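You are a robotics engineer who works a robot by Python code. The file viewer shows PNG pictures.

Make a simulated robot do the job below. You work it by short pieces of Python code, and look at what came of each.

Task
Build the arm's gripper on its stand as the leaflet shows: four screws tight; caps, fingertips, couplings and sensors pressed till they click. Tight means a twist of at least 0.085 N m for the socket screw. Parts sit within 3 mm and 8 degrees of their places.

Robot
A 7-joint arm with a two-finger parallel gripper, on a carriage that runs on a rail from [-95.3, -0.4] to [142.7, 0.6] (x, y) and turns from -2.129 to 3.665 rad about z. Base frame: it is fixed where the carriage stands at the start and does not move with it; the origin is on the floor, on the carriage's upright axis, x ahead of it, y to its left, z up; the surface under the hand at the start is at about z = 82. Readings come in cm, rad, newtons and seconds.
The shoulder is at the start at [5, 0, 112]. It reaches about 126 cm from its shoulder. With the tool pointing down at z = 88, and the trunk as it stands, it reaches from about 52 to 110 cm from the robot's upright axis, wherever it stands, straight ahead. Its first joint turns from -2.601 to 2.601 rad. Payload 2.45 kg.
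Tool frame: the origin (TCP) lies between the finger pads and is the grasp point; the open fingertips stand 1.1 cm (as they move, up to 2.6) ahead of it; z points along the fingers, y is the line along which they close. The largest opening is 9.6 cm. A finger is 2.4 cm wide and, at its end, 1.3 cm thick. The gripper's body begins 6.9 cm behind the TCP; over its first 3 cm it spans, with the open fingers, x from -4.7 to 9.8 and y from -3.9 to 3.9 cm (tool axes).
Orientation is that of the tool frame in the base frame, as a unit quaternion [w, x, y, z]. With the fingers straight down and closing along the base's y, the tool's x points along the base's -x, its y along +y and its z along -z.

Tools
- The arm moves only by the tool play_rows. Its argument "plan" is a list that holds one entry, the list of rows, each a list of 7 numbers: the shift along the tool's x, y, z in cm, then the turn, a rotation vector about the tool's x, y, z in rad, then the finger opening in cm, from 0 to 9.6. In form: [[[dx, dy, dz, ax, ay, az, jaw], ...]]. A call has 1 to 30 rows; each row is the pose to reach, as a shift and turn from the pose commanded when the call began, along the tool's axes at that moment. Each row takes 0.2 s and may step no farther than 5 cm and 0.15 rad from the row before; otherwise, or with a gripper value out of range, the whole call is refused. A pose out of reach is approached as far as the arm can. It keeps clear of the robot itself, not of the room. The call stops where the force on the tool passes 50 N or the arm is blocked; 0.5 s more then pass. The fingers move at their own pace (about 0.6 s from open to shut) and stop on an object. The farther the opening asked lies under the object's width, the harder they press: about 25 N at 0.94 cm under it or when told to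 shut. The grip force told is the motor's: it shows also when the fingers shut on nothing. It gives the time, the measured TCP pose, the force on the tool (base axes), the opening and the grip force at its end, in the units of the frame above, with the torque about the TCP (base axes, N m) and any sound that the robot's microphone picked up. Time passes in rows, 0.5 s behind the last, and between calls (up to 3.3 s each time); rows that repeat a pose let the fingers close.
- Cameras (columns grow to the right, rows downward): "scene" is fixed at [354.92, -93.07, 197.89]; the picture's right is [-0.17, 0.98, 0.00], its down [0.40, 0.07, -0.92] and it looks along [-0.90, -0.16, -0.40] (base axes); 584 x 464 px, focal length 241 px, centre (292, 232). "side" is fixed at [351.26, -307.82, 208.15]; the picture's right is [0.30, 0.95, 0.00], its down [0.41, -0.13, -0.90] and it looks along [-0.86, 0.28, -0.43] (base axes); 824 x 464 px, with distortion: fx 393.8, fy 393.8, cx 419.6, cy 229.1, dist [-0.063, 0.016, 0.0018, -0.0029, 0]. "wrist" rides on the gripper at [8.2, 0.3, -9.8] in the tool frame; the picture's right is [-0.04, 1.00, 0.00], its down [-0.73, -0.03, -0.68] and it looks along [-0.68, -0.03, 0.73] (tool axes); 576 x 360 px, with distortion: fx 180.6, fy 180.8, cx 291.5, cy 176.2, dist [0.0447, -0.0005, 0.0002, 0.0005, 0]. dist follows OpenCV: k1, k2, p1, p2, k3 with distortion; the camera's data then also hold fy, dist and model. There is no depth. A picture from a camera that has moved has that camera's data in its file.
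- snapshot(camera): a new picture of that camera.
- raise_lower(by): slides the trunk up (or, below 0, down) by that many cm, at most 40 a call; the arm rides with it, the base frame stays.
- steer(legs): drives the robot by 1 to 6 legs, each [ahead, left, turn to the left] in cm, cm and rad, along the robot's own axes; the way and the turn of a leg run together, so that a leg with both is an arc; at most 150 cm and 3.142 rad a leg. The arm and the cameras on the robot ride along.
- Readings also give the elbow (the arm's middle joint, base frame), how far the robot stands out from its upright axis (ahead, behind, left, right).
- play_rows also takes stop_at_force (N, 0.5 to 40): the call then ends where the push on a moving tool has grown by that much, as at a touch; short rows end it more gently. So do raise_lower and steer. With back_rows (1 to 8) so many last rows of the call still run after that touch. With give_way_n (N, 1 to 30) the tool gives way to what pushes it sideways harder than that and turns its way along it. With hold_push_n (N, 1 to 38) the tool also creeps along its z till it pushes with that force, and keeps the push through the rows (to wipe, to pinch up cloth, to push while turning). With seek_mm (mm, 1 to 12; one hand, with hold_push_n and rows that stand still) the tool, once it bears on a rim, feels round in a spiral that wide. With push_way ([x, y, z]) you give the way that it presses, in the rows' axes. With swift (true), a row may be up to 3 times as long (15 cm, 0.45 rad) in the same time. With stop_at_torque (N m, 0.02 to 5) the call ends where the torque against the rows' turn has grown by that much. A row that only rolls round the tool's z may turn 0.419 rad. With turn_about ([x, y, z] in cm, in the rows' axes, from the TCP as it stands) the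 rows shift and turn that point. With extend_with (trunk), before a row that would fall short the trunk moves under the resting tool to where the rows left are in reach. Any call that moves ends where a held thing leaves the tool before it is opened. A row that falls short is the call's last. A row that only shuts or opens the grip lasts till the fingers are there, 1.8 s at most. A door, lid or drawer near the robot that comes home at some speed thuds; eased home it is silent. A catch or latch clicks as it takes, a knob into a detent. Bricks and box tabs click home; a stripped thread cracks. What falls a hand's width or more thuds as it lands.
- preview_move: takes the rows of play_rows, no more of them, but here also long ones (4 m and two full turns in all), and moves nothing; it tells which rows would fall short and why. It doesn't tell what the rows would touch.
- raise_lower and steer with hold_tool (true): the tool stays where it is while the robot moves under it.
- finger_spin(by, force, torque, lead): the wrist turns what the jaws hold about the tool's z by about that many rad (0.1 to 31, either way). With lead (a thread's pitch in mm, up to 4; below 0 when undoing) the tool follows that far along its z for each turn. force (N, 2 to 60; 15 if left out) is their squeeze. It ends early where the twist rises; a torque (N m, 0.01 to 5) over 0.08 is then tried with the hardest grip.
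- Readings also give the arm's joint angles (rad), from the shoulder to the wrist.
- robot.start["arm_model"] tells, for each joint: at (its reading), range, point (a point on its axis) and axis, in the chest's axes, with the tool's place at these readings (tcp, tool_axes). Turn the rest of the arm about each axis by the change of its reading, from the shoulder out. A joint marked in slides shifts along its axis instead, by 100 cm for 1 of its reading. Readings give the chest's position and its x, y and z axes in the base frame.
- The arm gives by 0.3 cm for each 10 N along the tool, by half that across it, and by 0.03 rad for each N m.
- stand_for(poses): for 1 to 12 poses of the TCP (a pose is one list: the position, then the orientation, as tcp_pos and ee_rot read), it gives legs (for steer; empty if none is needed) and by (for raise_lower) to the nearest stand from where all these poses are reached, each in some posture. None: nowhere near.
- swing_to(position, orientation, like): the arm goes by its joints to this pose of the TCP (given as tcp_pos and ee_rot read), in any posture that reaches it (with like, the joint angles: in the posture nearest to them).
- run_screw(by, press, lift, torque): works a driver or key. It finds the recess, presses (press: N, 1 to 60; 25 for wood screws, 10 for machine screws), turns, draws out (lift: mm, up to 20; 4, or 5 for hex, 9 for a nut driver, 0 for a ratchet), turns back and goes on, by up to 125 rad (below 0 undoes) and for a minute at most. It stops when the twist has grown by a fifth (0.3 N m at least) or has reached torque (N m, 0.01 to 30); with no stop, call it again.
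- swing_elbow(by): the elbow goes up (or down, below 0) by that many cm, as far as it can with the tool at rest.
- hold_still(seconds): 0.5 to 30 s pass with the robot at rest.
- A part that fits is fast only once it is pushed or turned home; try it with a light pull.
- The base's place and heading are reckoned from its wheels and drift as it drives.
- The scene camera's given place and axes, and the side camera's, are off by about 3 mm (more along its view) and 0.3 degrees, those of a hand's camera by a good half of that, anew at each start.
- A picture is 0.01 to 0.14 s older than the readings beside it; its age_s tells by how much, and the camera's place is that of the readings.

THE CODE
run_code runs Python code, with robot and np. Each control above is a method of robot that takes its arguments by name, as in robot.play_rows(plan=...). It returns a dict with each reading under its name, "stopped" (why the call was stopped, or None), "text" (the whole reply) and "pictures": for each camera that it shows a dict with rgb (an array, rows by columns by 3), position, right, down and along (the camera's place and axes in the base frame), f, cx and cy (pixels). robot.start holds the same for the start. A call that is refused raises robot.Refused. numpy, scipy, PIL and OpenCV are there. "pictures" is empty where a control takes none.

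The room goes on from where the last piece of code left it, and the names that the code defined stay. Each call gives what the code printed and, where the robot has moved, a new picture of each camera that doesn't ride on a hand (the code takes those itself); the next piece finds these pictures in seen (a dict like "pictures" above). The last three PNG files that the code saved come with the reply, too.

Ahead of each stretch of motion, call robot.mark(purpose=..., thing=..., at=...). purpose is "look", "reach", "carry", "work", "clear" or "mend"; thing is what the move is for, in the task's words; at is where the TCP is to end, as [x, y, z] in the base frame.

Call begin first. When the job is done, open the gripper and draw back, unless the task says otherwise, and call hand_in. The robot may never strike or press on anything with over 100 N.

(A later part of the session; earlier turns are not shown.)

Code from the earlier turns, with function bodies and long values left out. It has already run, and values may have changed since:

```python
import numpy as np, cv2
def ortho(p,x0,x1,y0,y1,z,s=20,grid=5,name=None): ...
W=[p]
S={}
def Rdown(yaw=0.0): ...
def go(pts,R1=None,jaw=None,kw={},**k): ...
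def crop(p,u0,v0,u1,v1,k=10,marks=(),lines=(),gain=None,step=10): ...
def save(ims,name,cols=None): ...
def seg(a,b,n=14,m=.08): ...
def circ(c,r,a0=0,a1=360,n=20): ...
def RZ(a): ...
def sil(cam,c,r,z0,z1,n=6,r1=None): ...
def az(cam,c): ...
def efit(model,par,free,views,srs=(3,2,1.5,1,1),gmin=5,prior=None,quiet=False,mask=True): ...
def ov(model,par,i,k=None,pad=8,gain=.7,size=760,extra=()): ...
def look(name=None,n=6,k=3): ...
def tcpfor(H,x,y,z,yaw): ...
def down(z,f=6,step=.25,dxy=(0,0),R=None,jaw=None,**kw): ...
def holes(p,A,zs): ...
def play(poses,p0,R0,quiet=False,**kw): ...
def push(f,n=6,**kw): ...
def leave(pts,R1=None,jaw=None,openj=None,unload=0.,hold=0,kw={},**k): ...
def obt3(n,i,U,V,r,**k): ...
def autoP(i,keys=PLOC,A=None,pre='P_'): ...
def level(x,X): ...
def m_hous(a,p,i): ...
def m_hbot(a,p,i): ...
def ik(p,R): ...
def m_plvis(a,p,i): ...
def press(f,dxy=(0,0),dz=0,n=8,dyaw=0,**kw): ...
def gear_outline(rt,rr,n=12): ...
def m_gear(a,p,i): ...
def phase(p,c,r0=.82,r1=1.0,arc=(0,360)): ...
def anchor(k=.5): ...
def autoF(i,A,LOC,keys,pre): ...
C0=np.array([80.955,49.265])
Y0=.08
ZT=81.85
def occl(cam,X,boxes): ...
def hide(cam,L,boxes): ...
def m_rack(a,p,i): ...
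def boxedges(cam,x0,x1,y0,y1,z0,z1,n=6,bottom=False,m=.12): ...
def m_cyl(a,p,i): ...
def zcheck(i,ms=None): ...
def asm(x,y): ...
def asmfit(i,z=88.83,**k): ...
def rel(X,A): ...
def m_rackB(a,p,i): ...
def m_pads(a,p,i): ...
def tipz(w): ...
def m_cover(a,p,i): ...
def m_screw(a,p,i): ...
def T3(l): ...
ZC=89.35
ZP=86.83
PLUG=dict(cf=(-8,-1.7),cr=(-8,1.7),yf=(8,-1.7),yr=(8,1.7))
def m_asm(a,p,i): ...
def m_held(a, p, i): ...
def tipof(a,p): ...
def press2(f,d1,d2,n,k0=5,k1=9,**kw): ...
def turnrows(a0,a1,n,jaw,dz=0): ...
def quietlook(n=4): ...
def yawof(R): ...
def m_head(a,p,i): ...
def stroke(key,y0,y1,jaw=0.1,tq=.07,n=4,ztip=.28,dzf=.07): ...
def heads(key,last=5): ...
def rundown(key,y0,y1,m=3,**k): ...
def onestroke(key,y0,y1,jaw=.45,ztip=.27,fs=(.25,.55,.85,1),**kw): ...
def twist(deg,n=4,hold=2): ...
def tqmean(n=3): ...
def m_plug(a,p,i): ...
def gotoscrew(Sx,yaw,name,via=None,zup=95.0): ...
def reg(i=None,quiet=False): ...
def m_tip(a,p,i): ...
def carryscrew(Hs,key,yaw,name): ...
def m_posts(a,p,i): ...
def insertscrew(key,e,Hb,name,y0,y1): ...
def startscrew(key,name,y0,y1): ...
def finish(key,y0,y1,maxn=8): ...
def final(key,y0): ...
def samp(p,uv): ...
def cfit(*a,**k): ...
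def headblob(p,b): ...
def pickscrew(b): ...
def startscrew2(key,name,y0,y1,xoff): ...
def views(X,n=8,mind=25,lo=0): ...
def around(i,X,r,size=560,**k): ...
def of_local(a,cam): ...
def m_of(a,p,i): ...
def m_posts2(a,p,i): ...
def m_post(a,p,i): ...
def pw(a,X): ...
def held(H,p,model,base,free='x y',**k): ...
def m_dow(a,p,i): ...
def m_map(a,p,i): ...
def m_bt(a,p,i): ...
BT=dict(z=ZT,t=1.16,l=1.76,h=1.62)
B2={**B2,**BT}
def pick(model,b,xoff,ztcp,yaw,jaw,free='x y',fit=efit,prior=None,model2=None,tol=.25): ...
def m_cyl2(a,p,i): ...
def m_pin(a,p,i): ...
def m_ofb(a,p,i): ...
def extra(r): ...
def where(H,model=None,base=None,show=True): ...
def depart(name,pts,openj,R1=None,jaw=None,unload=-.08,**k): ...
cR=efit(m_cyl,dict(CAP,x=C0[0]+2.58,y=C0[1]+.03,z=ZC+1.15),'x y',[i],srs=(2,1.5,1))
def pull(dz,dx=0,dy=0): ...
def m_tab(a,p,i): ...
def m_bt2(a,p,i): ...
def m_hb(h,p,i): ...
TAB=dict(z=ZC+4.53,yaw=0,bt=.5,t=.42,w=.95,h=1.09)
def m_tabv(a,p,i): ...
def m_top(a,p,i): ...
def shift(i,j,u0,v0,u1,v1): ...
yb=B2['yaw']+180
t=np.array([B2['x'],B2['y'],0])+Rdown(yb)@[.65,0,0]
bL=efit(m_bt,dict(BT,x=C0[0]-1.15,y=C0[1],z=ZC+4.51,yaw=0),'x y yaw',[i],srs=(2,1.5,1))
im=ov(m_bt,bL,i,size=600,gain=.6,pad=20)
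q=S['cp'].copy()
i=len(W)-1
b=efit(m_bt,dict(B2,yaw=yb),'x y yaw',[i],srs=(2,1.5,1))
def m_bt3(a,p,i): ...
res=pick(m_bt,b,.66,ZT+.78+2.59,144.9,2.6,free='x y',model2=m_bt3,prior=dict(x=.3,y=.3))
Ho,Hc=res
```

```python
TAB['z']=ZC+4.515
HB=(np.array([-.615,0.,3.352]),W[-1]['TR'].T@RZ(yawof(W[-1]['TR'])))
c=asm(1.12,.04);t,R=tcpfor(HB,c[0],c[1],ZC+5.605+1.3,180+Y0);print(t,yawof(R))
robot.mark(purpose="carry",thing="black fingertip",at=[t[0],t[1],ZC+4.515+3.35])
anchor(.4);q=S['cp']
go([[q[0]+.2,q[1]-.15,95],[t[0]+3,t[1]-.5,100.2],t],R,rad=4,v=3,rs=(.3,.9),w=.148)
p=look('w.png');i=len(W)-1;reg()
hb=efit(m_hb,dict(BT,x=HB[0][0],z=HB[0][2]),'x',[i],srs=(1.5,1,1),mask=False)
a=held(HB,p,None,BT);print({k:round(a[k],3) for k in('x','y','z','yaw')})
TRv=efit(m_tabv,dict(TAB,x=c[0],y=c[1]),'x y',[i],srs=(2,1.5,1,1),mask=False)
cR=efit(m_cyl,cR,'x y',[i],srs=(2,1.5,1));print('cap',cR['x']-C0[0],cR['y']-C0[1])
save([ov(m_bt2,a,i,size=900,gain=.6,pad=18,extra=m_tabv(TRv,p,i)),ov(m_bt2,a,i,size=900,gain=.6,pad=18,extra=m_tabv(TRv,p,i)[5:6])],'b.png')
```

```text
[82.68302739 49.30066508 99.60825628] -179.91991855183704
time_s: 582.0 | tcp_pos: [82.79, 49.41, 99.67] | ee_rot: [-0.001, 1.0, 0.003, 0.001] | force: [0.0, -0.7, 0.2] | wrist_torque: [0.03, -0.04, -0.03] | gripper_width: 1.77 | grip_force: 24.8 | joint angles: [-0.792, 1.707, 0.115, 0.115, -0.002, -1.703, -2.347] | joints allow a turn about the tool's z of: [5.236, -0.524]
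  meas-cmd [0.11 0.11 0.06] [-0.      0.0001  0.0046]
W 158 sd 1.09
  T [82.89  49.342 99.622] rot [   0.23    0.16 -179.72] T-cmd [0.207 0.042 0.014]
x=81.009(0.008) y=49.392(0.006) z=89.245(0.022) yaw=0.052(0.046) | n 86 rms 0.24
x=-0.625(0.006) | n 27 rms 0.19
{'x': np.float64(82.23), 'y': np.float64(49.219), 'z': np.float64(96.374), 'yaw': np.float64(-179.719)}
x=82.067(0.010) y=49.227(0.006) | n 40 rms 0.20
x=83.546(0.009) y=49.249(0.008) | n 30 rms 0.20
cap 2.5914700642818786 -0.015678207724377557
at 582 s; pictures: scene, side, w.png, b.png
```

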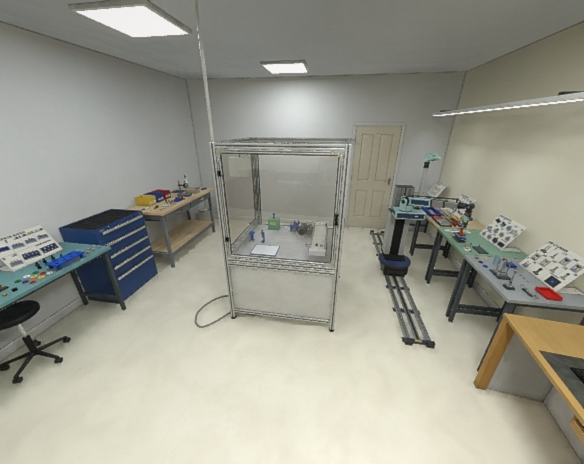

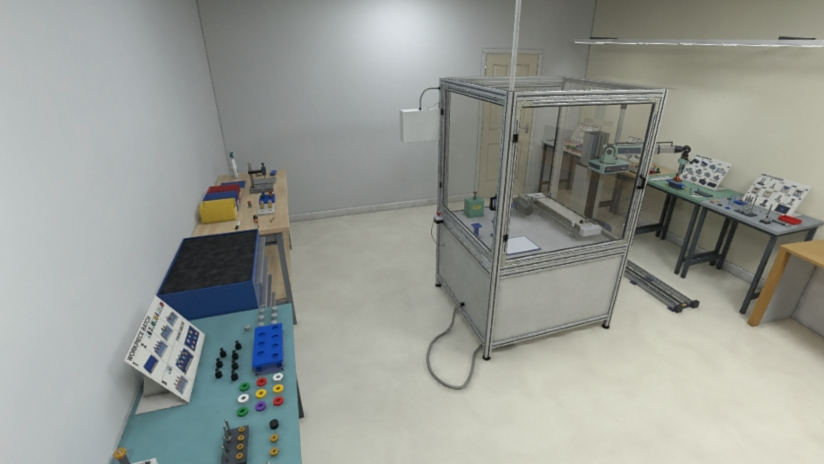

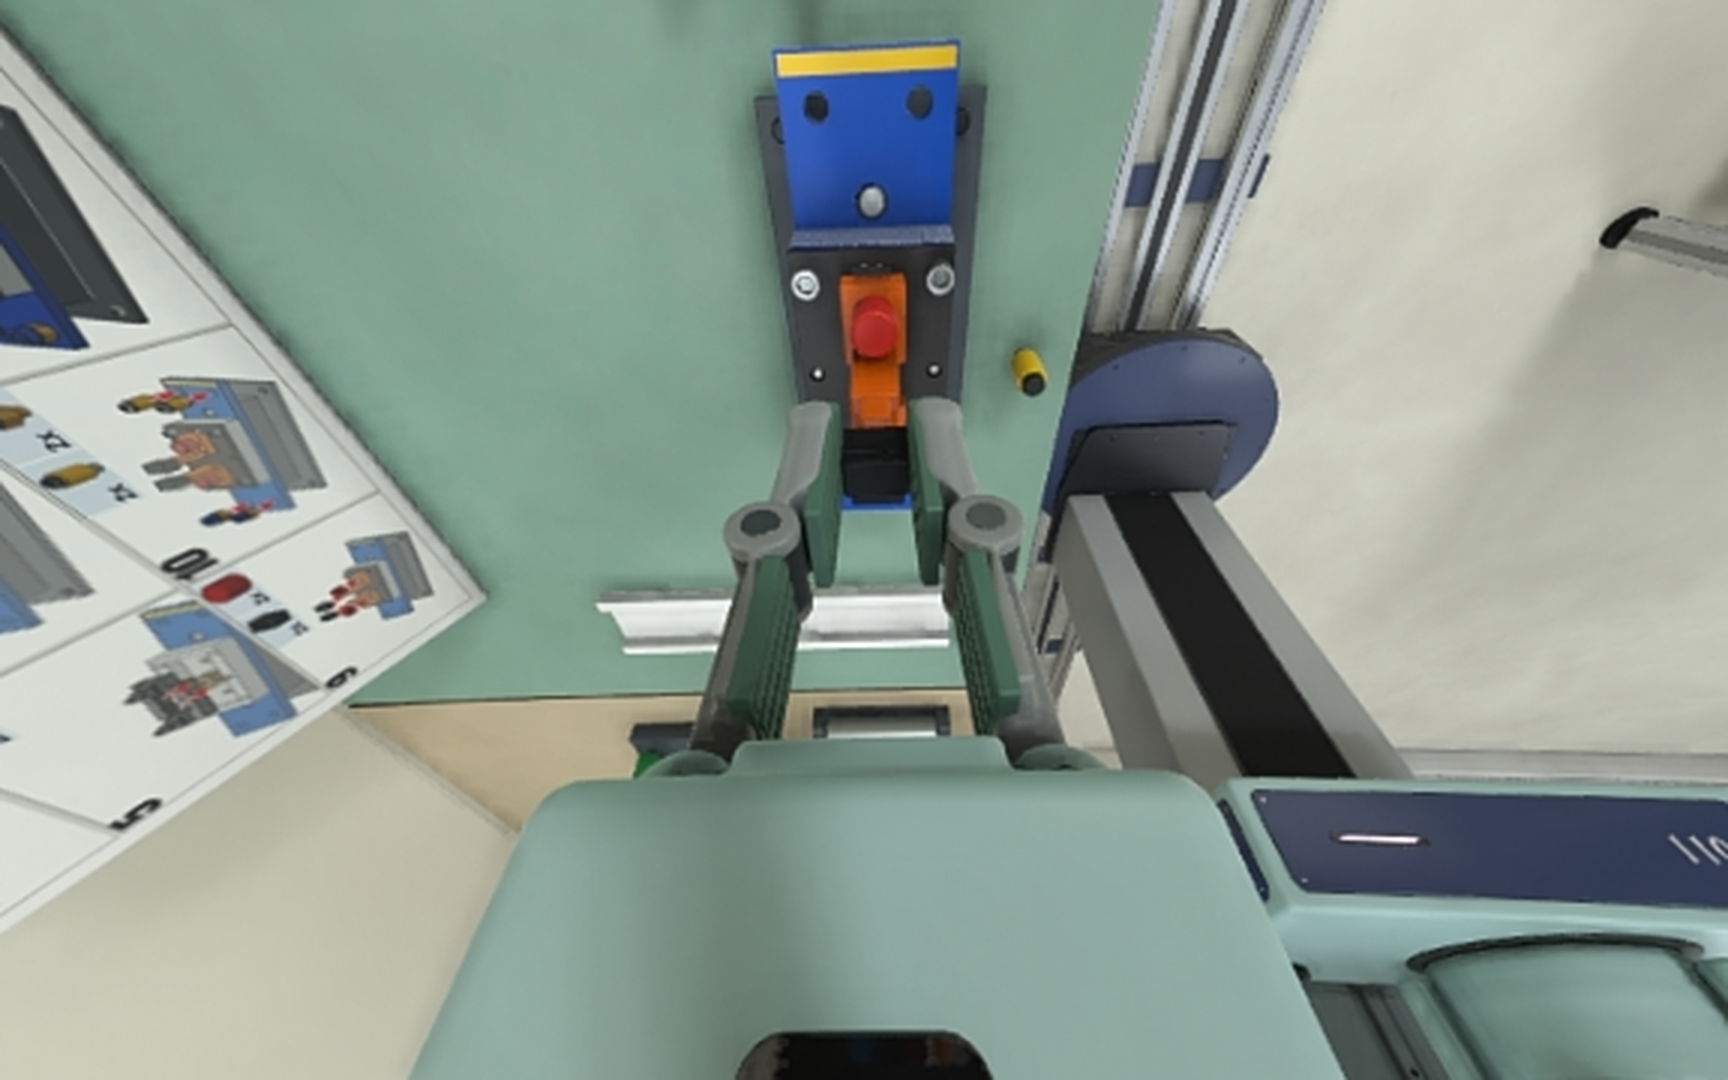

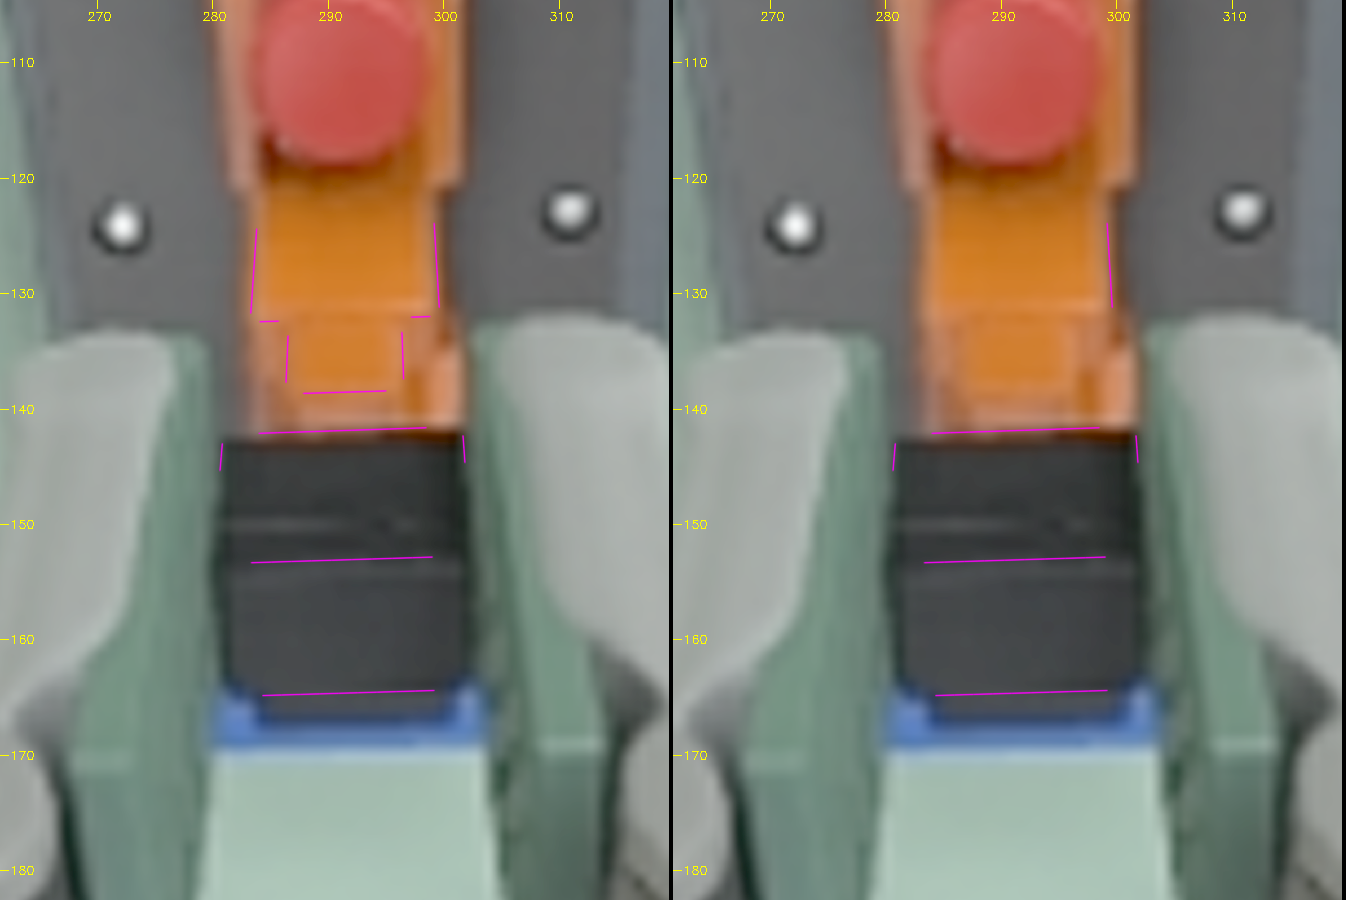

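```python
r=press(5,(-.14,.008),n=14);print(extra(r))
a=where(HB,None,BT)
if a['z']-ZC<5.3:
    robot.mark(purpose="work",thing="black fingertip",at=[S['p'][0],S['p'][1],ZC+4.5+3.35])
    r=press(12,(0,0),n=8);print(extra(r))
    a=where(HB,None,BT)
i=len(W)-1
hb=efit(m_hb,dict(BT,x=HB[0][0],z=HB[0][2]),'z',[i],srs=(1.5,1,1),mask=False)
save([crop(W[k],258,108,325,182,9,gain=.6) for k in (-2,-1)],'a.png')
```

```text
time_s: 584.9 | tcp_pos: [82.63, 49.3, 97.9] | ee_rot: [0.0, 1.0, 0.002, 0.002] | force: [-0.5, 0.1, 3.2] | mean force: [-0.08, -0.15, 0.42] | wrist_torque: [0.03, 0.03, 0.02] | gripper_width: 1.77 | grip_force: 24.9 | joint angles: [-0.794, 1.681, 0.113, 0.113, 0.0, -1.677, -2.344] | joints allow a turn about the tool's z of: [5.236, -0.524]
  meas-cmd [ 0.09 -0.01  0.15] [-0.002  -0.0019  0.0026]
[]
by hand [ 1.06  -0.019  5.196]
time_s: 587.0 | tcp_pos: [82.61, 49.41, 97.18] | ee_rot: [-0.001, 1.0, 0.002, 0.002] | force: [0.0, 0.2, 6.7] | mean force: [-0.78, 0.1, 5.82] | wrist_torque: [-0.01, 0.06, 0.0] | gripper_width: 1.77 | grip_force: 25.4 | joint angles: [-0.794, 1.67, 0.113, 0.113, 0.0, -1.667, -2.344] | joints allow a turn about the tool's z of: [5.236, -0.524] | heard: snap
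  meas-cmd [0.07 0.1  0.36] [-0.     -0.0019  0.0026]
['heard: snap']
by hand [ 1.019 -0.043  4.488]
z=3.341(0.008) | n 30 rms 0.17
at 587 s; pictures: scene, side, a.png
```

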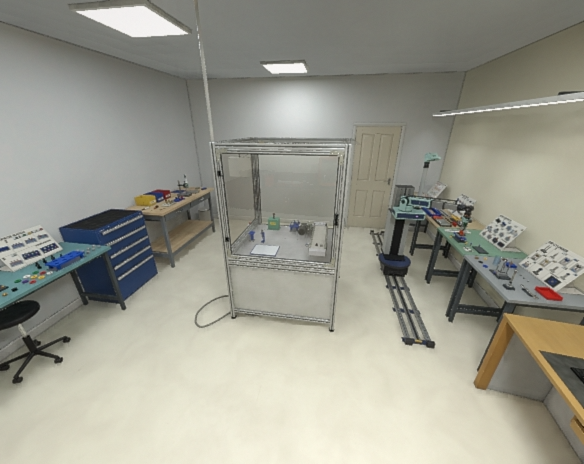

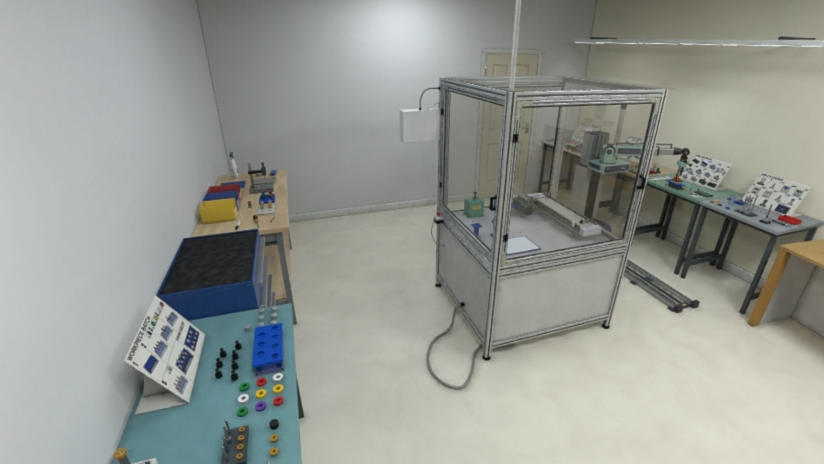

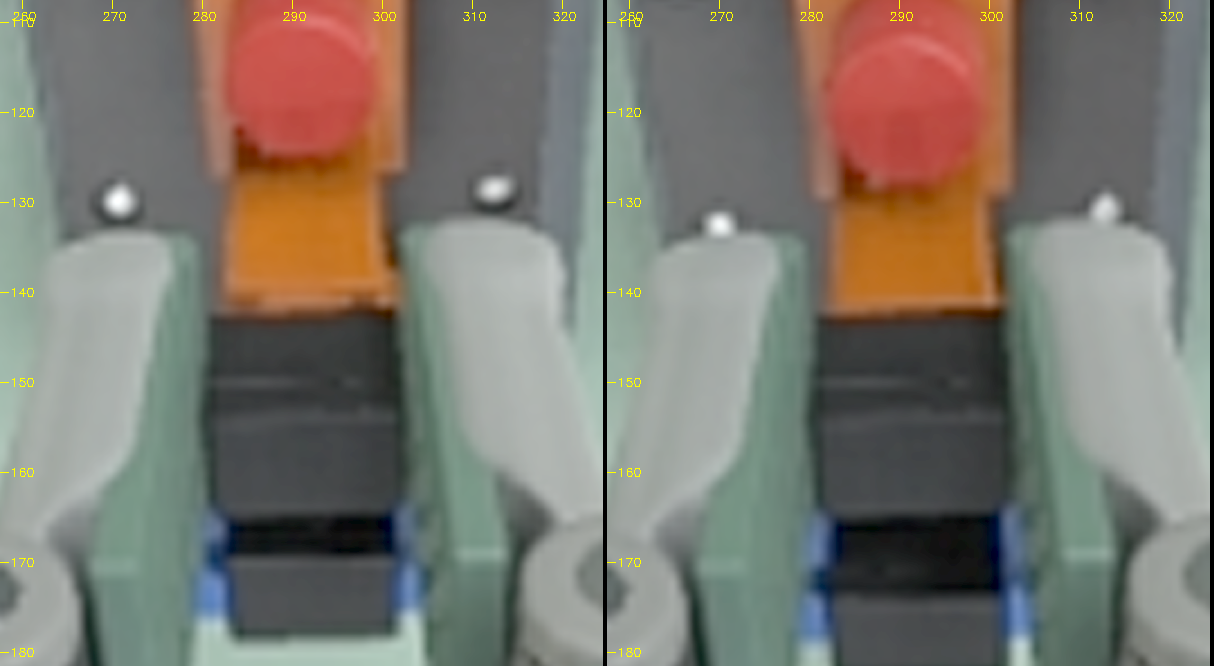

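```python
r=press(12,(.06,0),n=3);print(extra(r))
a=where(HB,None,BT)
r=pull(.04*r['force'][2]+.27)
a=where(HB,None,BT)
for nm,box in dict(cap=(280,100,303,130),screw=(258,88,276,108)).items(): print(nm,shift(-2,-1,*box))
```

```text
time_s: 587.7 | tcp_pos: [82.61, 49.41, 97.14] | ee_rot: [-0.001, 1.0, 0.002, 0.002] | force: [-1.1, -1.0, 12.0] | mean force: [-1.08, 0.6, 9.84] | wrist_torque: [0.04, 0.14, 0.05] | gripper_width: 1.77 | grip_force: 25.4 | joint angles: [-0.794, 1.669, 0.113, 0.113, 0.002, -1.667, -2.344] | joints allow a turn about the tool's z of: [5.236, -0.524]
  meas-cmd [0.01 0.1  0.36] [-0.     -0.0019  0.0026]
[]
by hand [ 1.011 -0.038  4.414]
pull F [0.0, -0.1, -2.2] tcp [82.64, 49.43, 97.43] [] None
by hand [1.105 0.07  4.594]
cap [0.36 1.85]
screw [1.41 0.42]
at 589 s; pictures: scene, side
```

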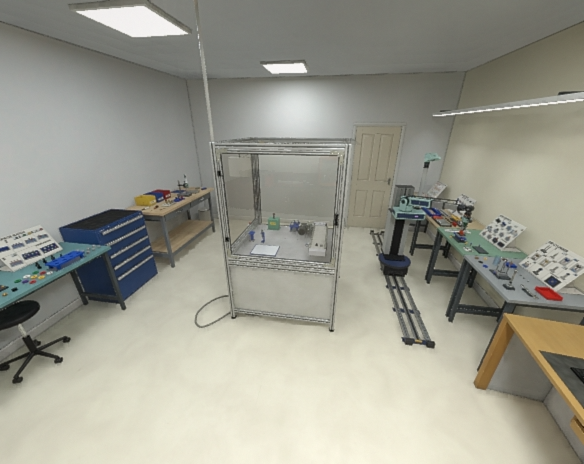

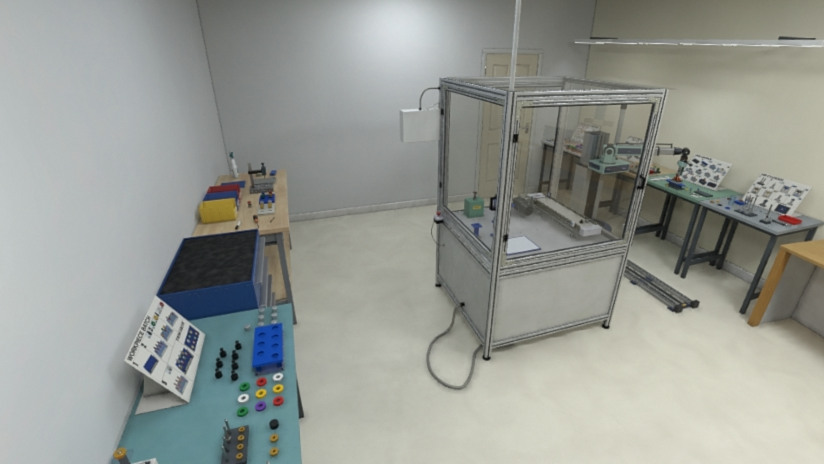

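```python
v1=views([77.96,41.71,83.5],mind=12);v2=views([92.96,51.18,83.5],mind=12);v3=views([94.44,55.02,83.3],mind=12);v4=views([97.25,61.58,83.3],mind=12)
for v in(v1,v2,v3,v4):print([tuple(map(int,t)) for t in v])
save([around(t[0],[77.96,41.71,83.5],2.8,size=460) for t in v1[:4]]+[around(t[0],[92.96,51.18,83.5],2.8,size=460) for t in v2[:4]],'a.png',4)
save([around(t[0],[94.44,55.02,83.3],2.6,size=460) for t in v3[:4]]+[around(t[0],[97.25,61.58,83.3],2.6,size=460) for t in v4[:4]],'b.png',4)
save([around(156,[77.96,41.71,83.5],2.8,size=600),around(156,[94.44,55.02,83.3],2.6,size=600),around(138,[97.25,61.58,83.3],2.6,size=600)],'c.png')
```

```text
[(21, 17, -15, 81), (11, 17, 124, 57), (40, 18, -174, 50), (58, 19, -144, 77), (61, 20, 177, 68), (110, 20, 42, 65), (87, 23, 5, 53), (131, 23, 46, 29)]
[(65, 15, -134, 67), (86, 20, -99, 66), (146, 22, 178, 30), (31, 23, -134, 53), (79, 26, -157, 54), (36, 28, -176, 44), (97, 28, 7, 34), (58, 28, -147, 40)]
[(65, 17, -124, 55), (157, 18, -69, 40), (91, 22, -102, 56), (21, 26, -134, 41), (99, 26, -2, 32), (29, 26, 123, 29), (16, 27, -166, 36), (5, 31, -176, 45)]
[(138, 21, -169, 40), (157, 23, -84, 31), (99, 25, -20, 34), (91, 27, -106, 44), (78, 29, -128, 39), (102, 34, -141, 34), (115, 39, -156, 20)]
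at 589 s; pictures: a.png, b.png, c.png
```

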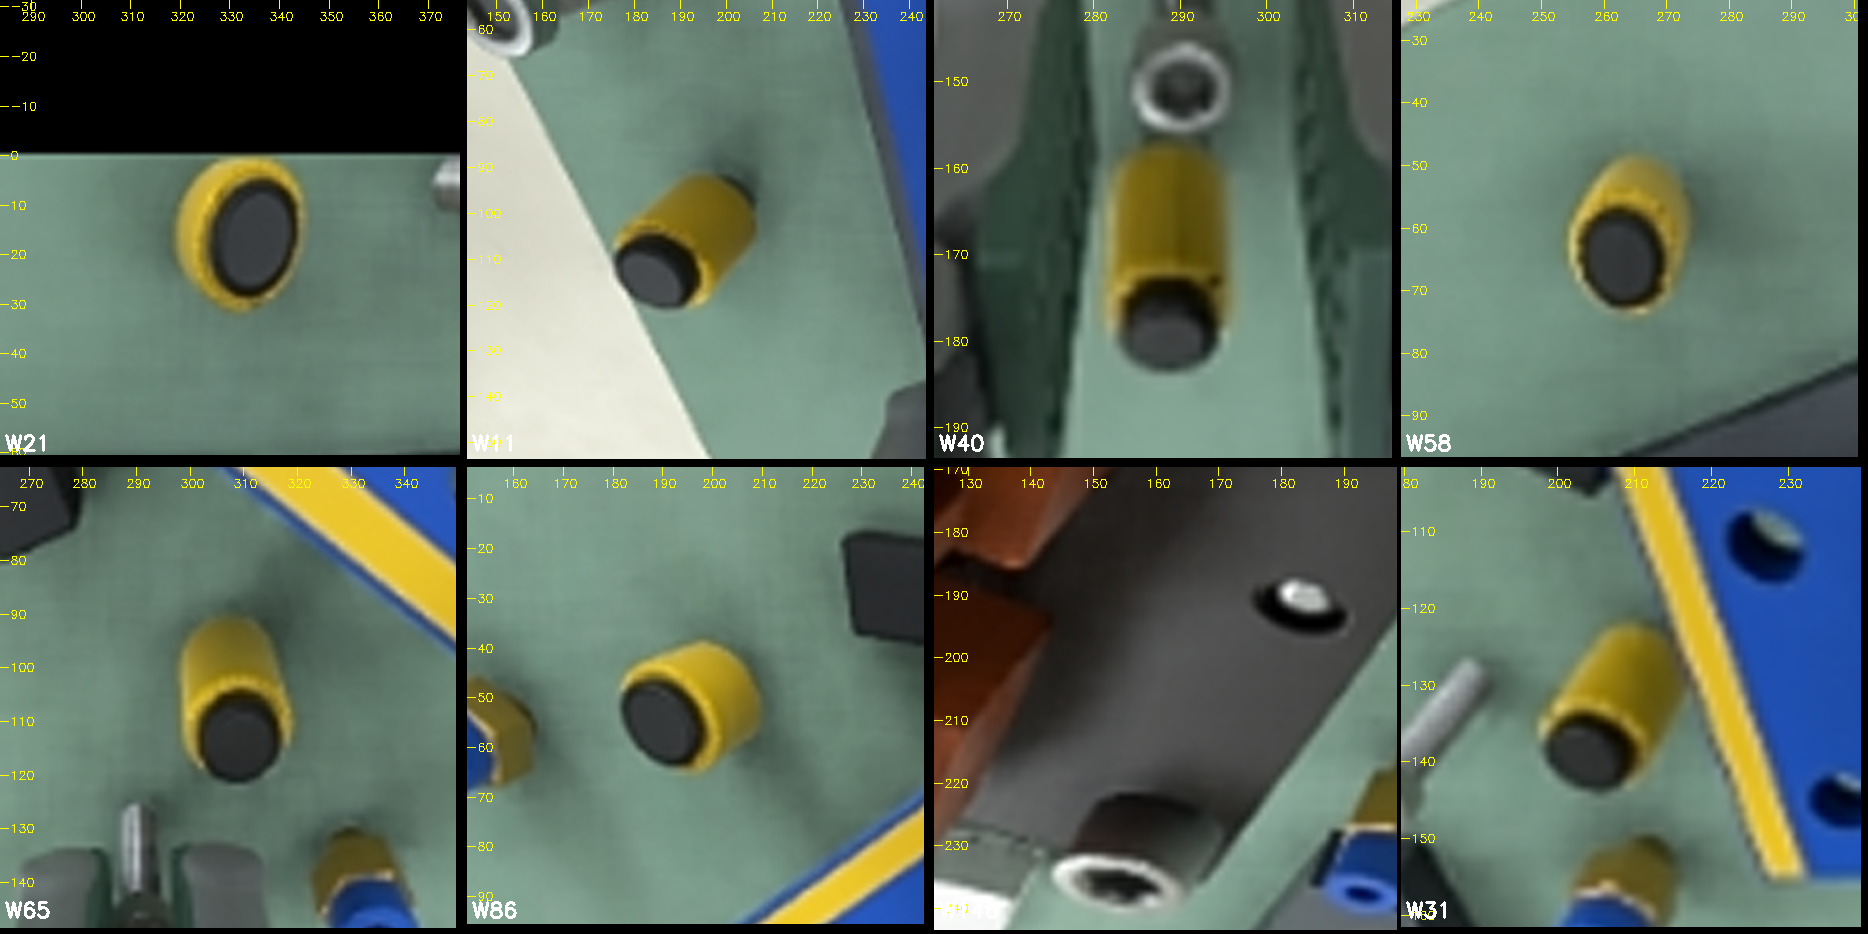

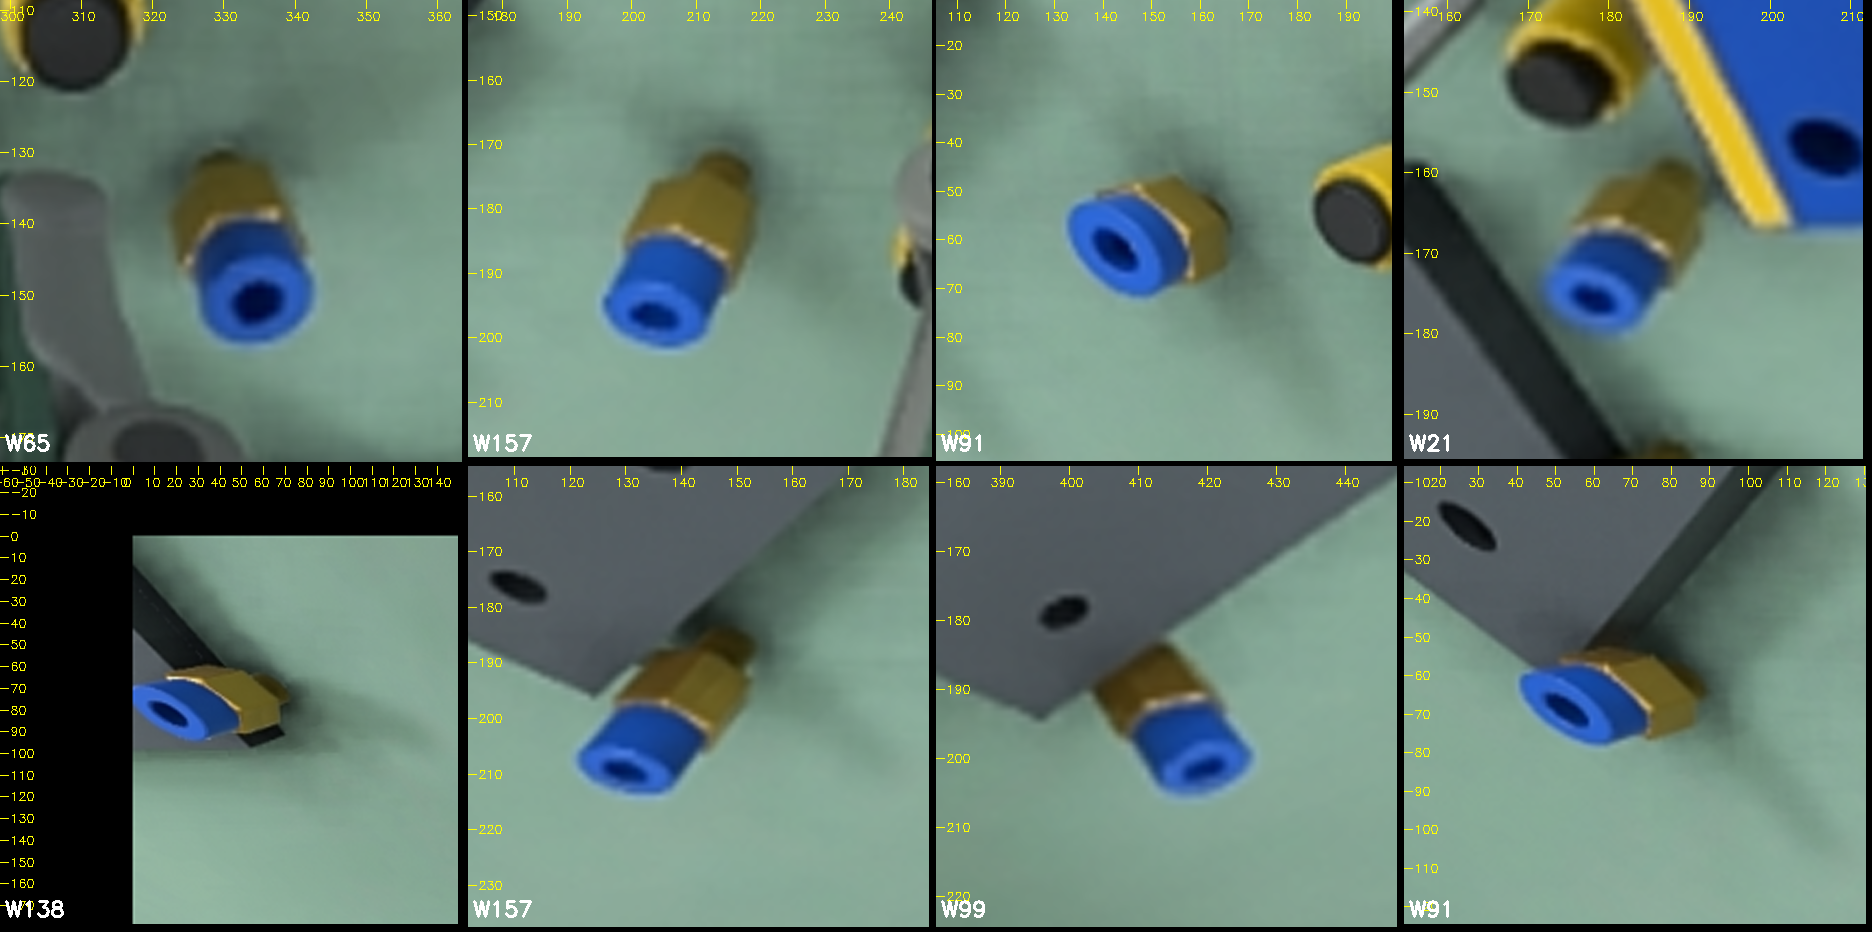

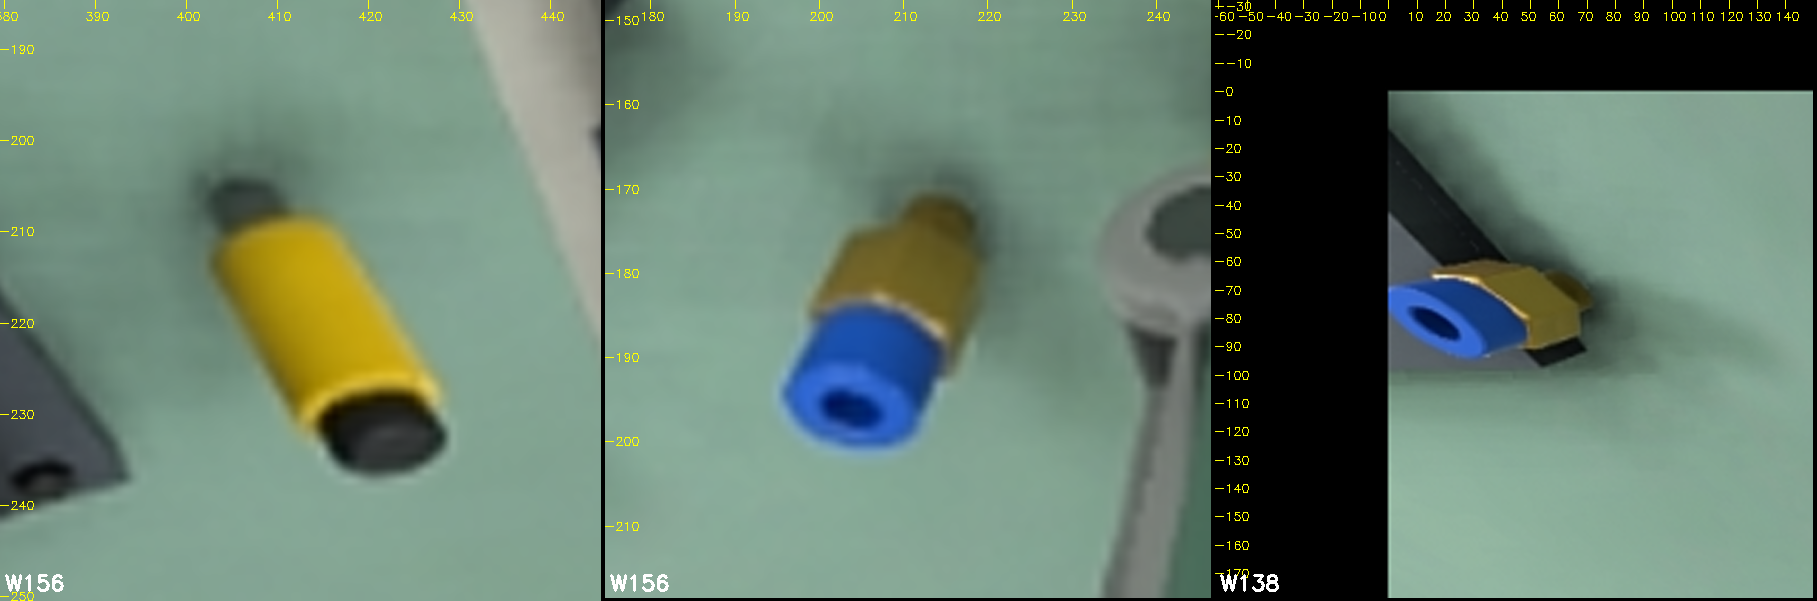

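```python
def m_sen(a,p,i):
    c=[a['x'],a['y']];cam=p['position'];A=az(cam,c);z=a['z']
    L=sil(cam,c,a['r1'],z+a['h0'],z+a['h1'],8)+[circ([*c,z+a['h0']],a['r1'],A+100,A+260,10)]
    L+=[circ([*c,z+a['h2']],a['r2'],A-80,A+80,10),circ([*c,z+a['h1']],a['r2'],A+110,A+250,8)]
    st=sil(cam,c,a['r0'],z,z+a['h0'],4)+[circ([*c,z],a['r0'],A+115,A+245,5)]
    for l in st:
        s=(z+a['h0']-l[:,2])/(cam[2]-l[:,2]);X=l+(np.array(cam)-l)*s[:,None];l[np.linalg.norm(X[:,:2]-c,axis=1)<a['r1']+.1]=np.nan
    return L+st
SEN=dict(z=ZT,r0=.38,h0=.85,r1=.69,h1=3.0,r2=.53,h2=3.3)
Y1=efit(m_sen,dict(SEN,x=77.96,y=41.71),'x y r0 h0 r1 h1 r2 h2',[156,155,11,110,87,141,148,133],srs=(2.5,2,1.5,1,1))
SEN={k:Y1[k] for k in SEN}
Y2=efit(m_sen,dict(SEN,x=92.96,y=51.18),'x y',[65,86,97,99],srs=(2.5,2,1.5,1,1))
def m_cpl(a,p,i):
    c=np.array([a['x'],a['y']]);cam=np.array(p['position']);A=az(cam,c);z=a['z']
    L=sil(cam,c,a['r2'],z+a['h1']+.15,z+a['h2'],5)+[circ([*c,z+a['h2']],a['r2'],A-85,A+265,18),circ([*c,z+a['h2']],a['ri'],n=10),circ([*c,z+a['h1']],a['r2'],A+115,A+245,8)]
    R=a['af']/2/np.cos(np.pi/6);V=[c+R*np.array([np.cos(t),np.sin(t)]) for t in np.radians(a['yaw']+60*np.arange(7))]
    vis=[((V[k]+V[k+1])/2-c)@(cam[:2]-(V[k]+V[k+1])/2)>0 for k in range(6)]
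    for k in range(6):
        L.append(seg([*V[k],z+a['h0']],[*V[k+1],z+a['h0']],5,.15)*(1 if vis[k] else np.nan))
        L.append(seg([*V[k],z+a['h0']],[*V[k],z+a['h1']],4,.15)*(1 if vis[k]!=vis[k-1] else np.nan))
    st=sil(cam,c,a['r0'],z,z+a['h0'],4)+[circ([*c,z],a['r0'],A+115,A+245,5)]
    for l in st:
        s=(z+a['h0']-l[:,2])/(cam[2]-l[:,2]);X=l+(cam-l)*s[:,None];l[np.linalg.norm(X[:,:2]-c,axis=1)<R+.05]=np.nan
    return L+st
CPL=dict(z=ZT,r0=.38,h0=.85,af=1.42,h1=2.0,r2=.68,h2=2.85,ri=.3)
def bestyaw(a,vv):
    out=[]
    for y in range(0,60,10):
        import io,contextlib;f=io.StringIO()
        with contextlib.redirect_stdout(f): b=efit(m_cpl,dict(a,yaw=y),'x y yaw',vv,srs=(2,1.5,1))
        out.append((float(f.getvalue().split('rms')[-1]),b))
    print([(r,round(b['yaw'],1)) for r,b in out]);return min(out,key=lambda t:t[0])[1]
v3=[65,157,155,91,99,147,145];v4=[138,157,155,99,91,130]
K1=bestyaw(dict(CPL,x=94.44,y=55.02),v3);K1=efit(m_cpl,K1,'x y yaw r0 h0 af h1 r2 h2 ri',v3,srs=(1.5,1,1));CPL={k:K1[k] for k in CPL}
K2=bestyaw(dict(CPL,x=97.25,y=61.58),v4[:5]);K2=efit(m_cpl,K2,'x y yaw',v4[:5],srs=(1.5,1,1))
save([ov(m_sen,Y1,i,size=440,gain=None) for i in (156,11,110)]+[ov(m_sen,Y2,65,size=440,gain=None)]+[ov(m_cpl,K1,i,size=440,gain=None) for i in (65,157,91,99)]+[ov(m_cpl,K2,i,size=440,gain=None) for i in (138,157,99,91)],'a.png',4)
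```

```text
x=77.958(0.003) y=41.676(0.003) r0=0.335(0.012) h0=0.888(0.010) r1=0.670(0.003) h1=3.051(0.012) r2=0.539(0.007) h2=3.463(0.012) | n 341 rms 0.29
x=92.867(0.003) y=51.161(0.003) | n 125 rms 0.29
[(0.32, np.float64(9.1)), (0.32, np.float64(9.1)), (0.32, np.float64(9.7)), (0.31, np.float64(9.1)), (0.34, np.float64(42.0)), (0.33, np.float64(67.0))]
x=94.444(0.002) y=55.078(0.003) yaw=8.698(0.738) r0=0.393(0.008) h0=0.820(0.009) af=1.363(0.007) h1=2.036(0.009) r2=0.640(0.003) h2=2.870(0.005) ri=0.290(0.005) | n 277 rms 0.25
[(0.28, np.float64(-12.9)), (0.27, np.float64(-4.2)), (0.28, np.float64(26.9)), (0.26, np.float64(44.9)), (0.28, np.float64(44.9)), (0.28, np.float64(45.1))]
x=97.335(0.002) y=61.686(0.002) yaw=44.719(0.925) | n 289 rms 0.28
at 589 s; pictures: a.png
```

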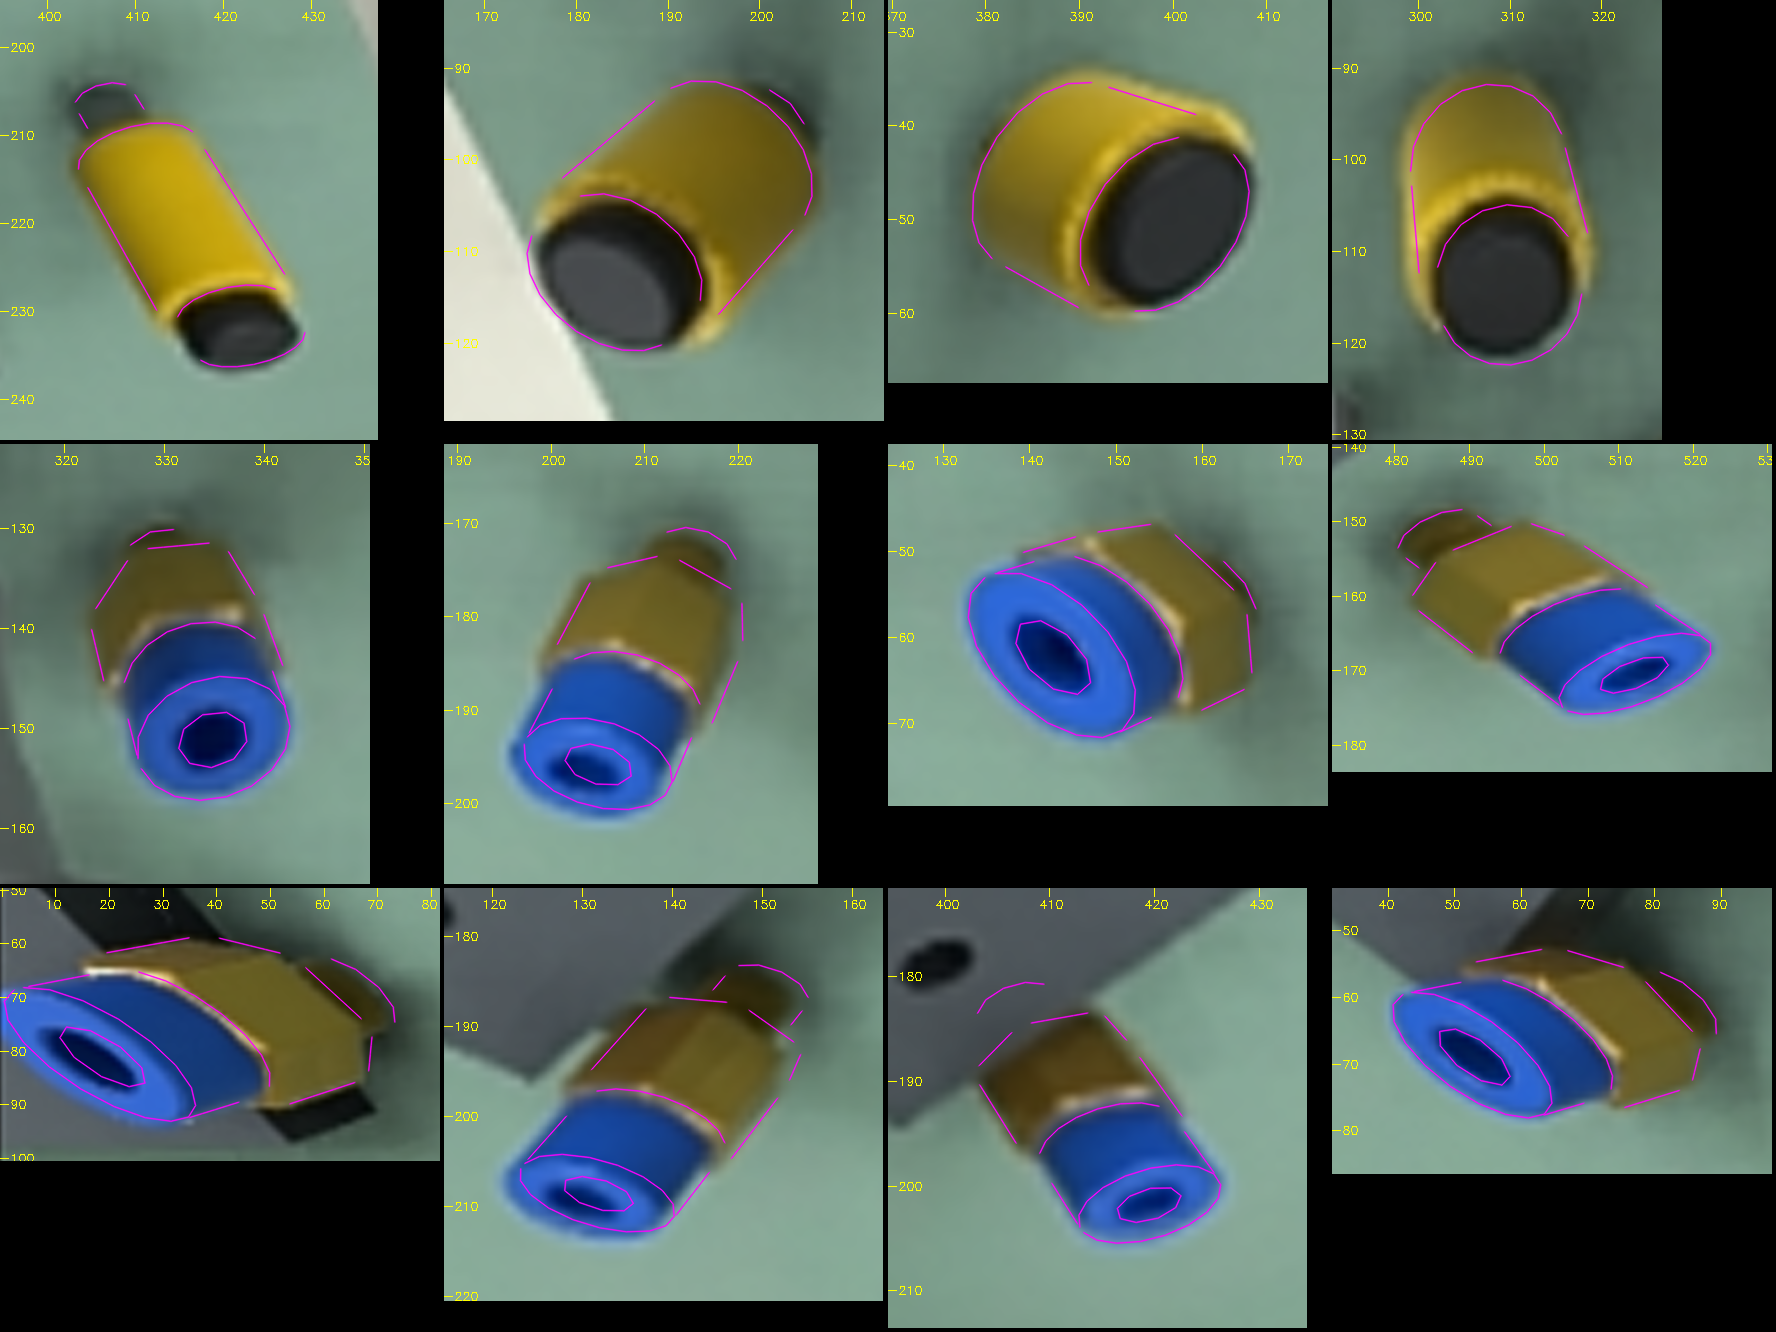

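```python
SEN=dict(z=ZT,r0=.36,h0=.87,r1=.68,h1=3.05,r2=.53,h2=3.45);Y1={**Y1,**SEN};Y2={**Y2,**SEN}
ims=[ortho(W[i],C0[0]-12,C0[0]+12,C0[1]-6,C0[1]+6,85.85,s=35,grid=2) for i in (2,3,5,7)]
save([(255*(im/255.)**.6).astype(np.uint8) for im in ims],'a.png',2)
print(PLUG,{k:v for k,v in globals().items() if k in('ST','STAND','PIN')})
im=ortho(W[157],94,102,56,66,83.1,s=60,grid=1);im2=ortho(W[91],94,102,56,66,83.1,s=60,grid=1);save([im,im2],'b.png')
```

```text
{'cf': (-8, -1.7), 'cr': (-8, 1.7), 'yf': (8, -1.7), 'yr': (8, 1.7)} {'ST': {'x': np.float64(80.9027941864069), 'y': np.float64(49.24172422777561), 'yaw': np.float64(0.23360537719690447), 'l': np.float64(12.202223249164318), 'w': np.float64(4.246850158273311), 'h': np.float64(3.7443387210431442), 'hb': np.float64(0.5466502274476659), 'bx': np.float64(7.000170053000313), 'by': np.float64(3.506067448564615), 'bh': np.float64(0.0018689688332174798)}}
at 589 s; pictures: a.png, b.png
```

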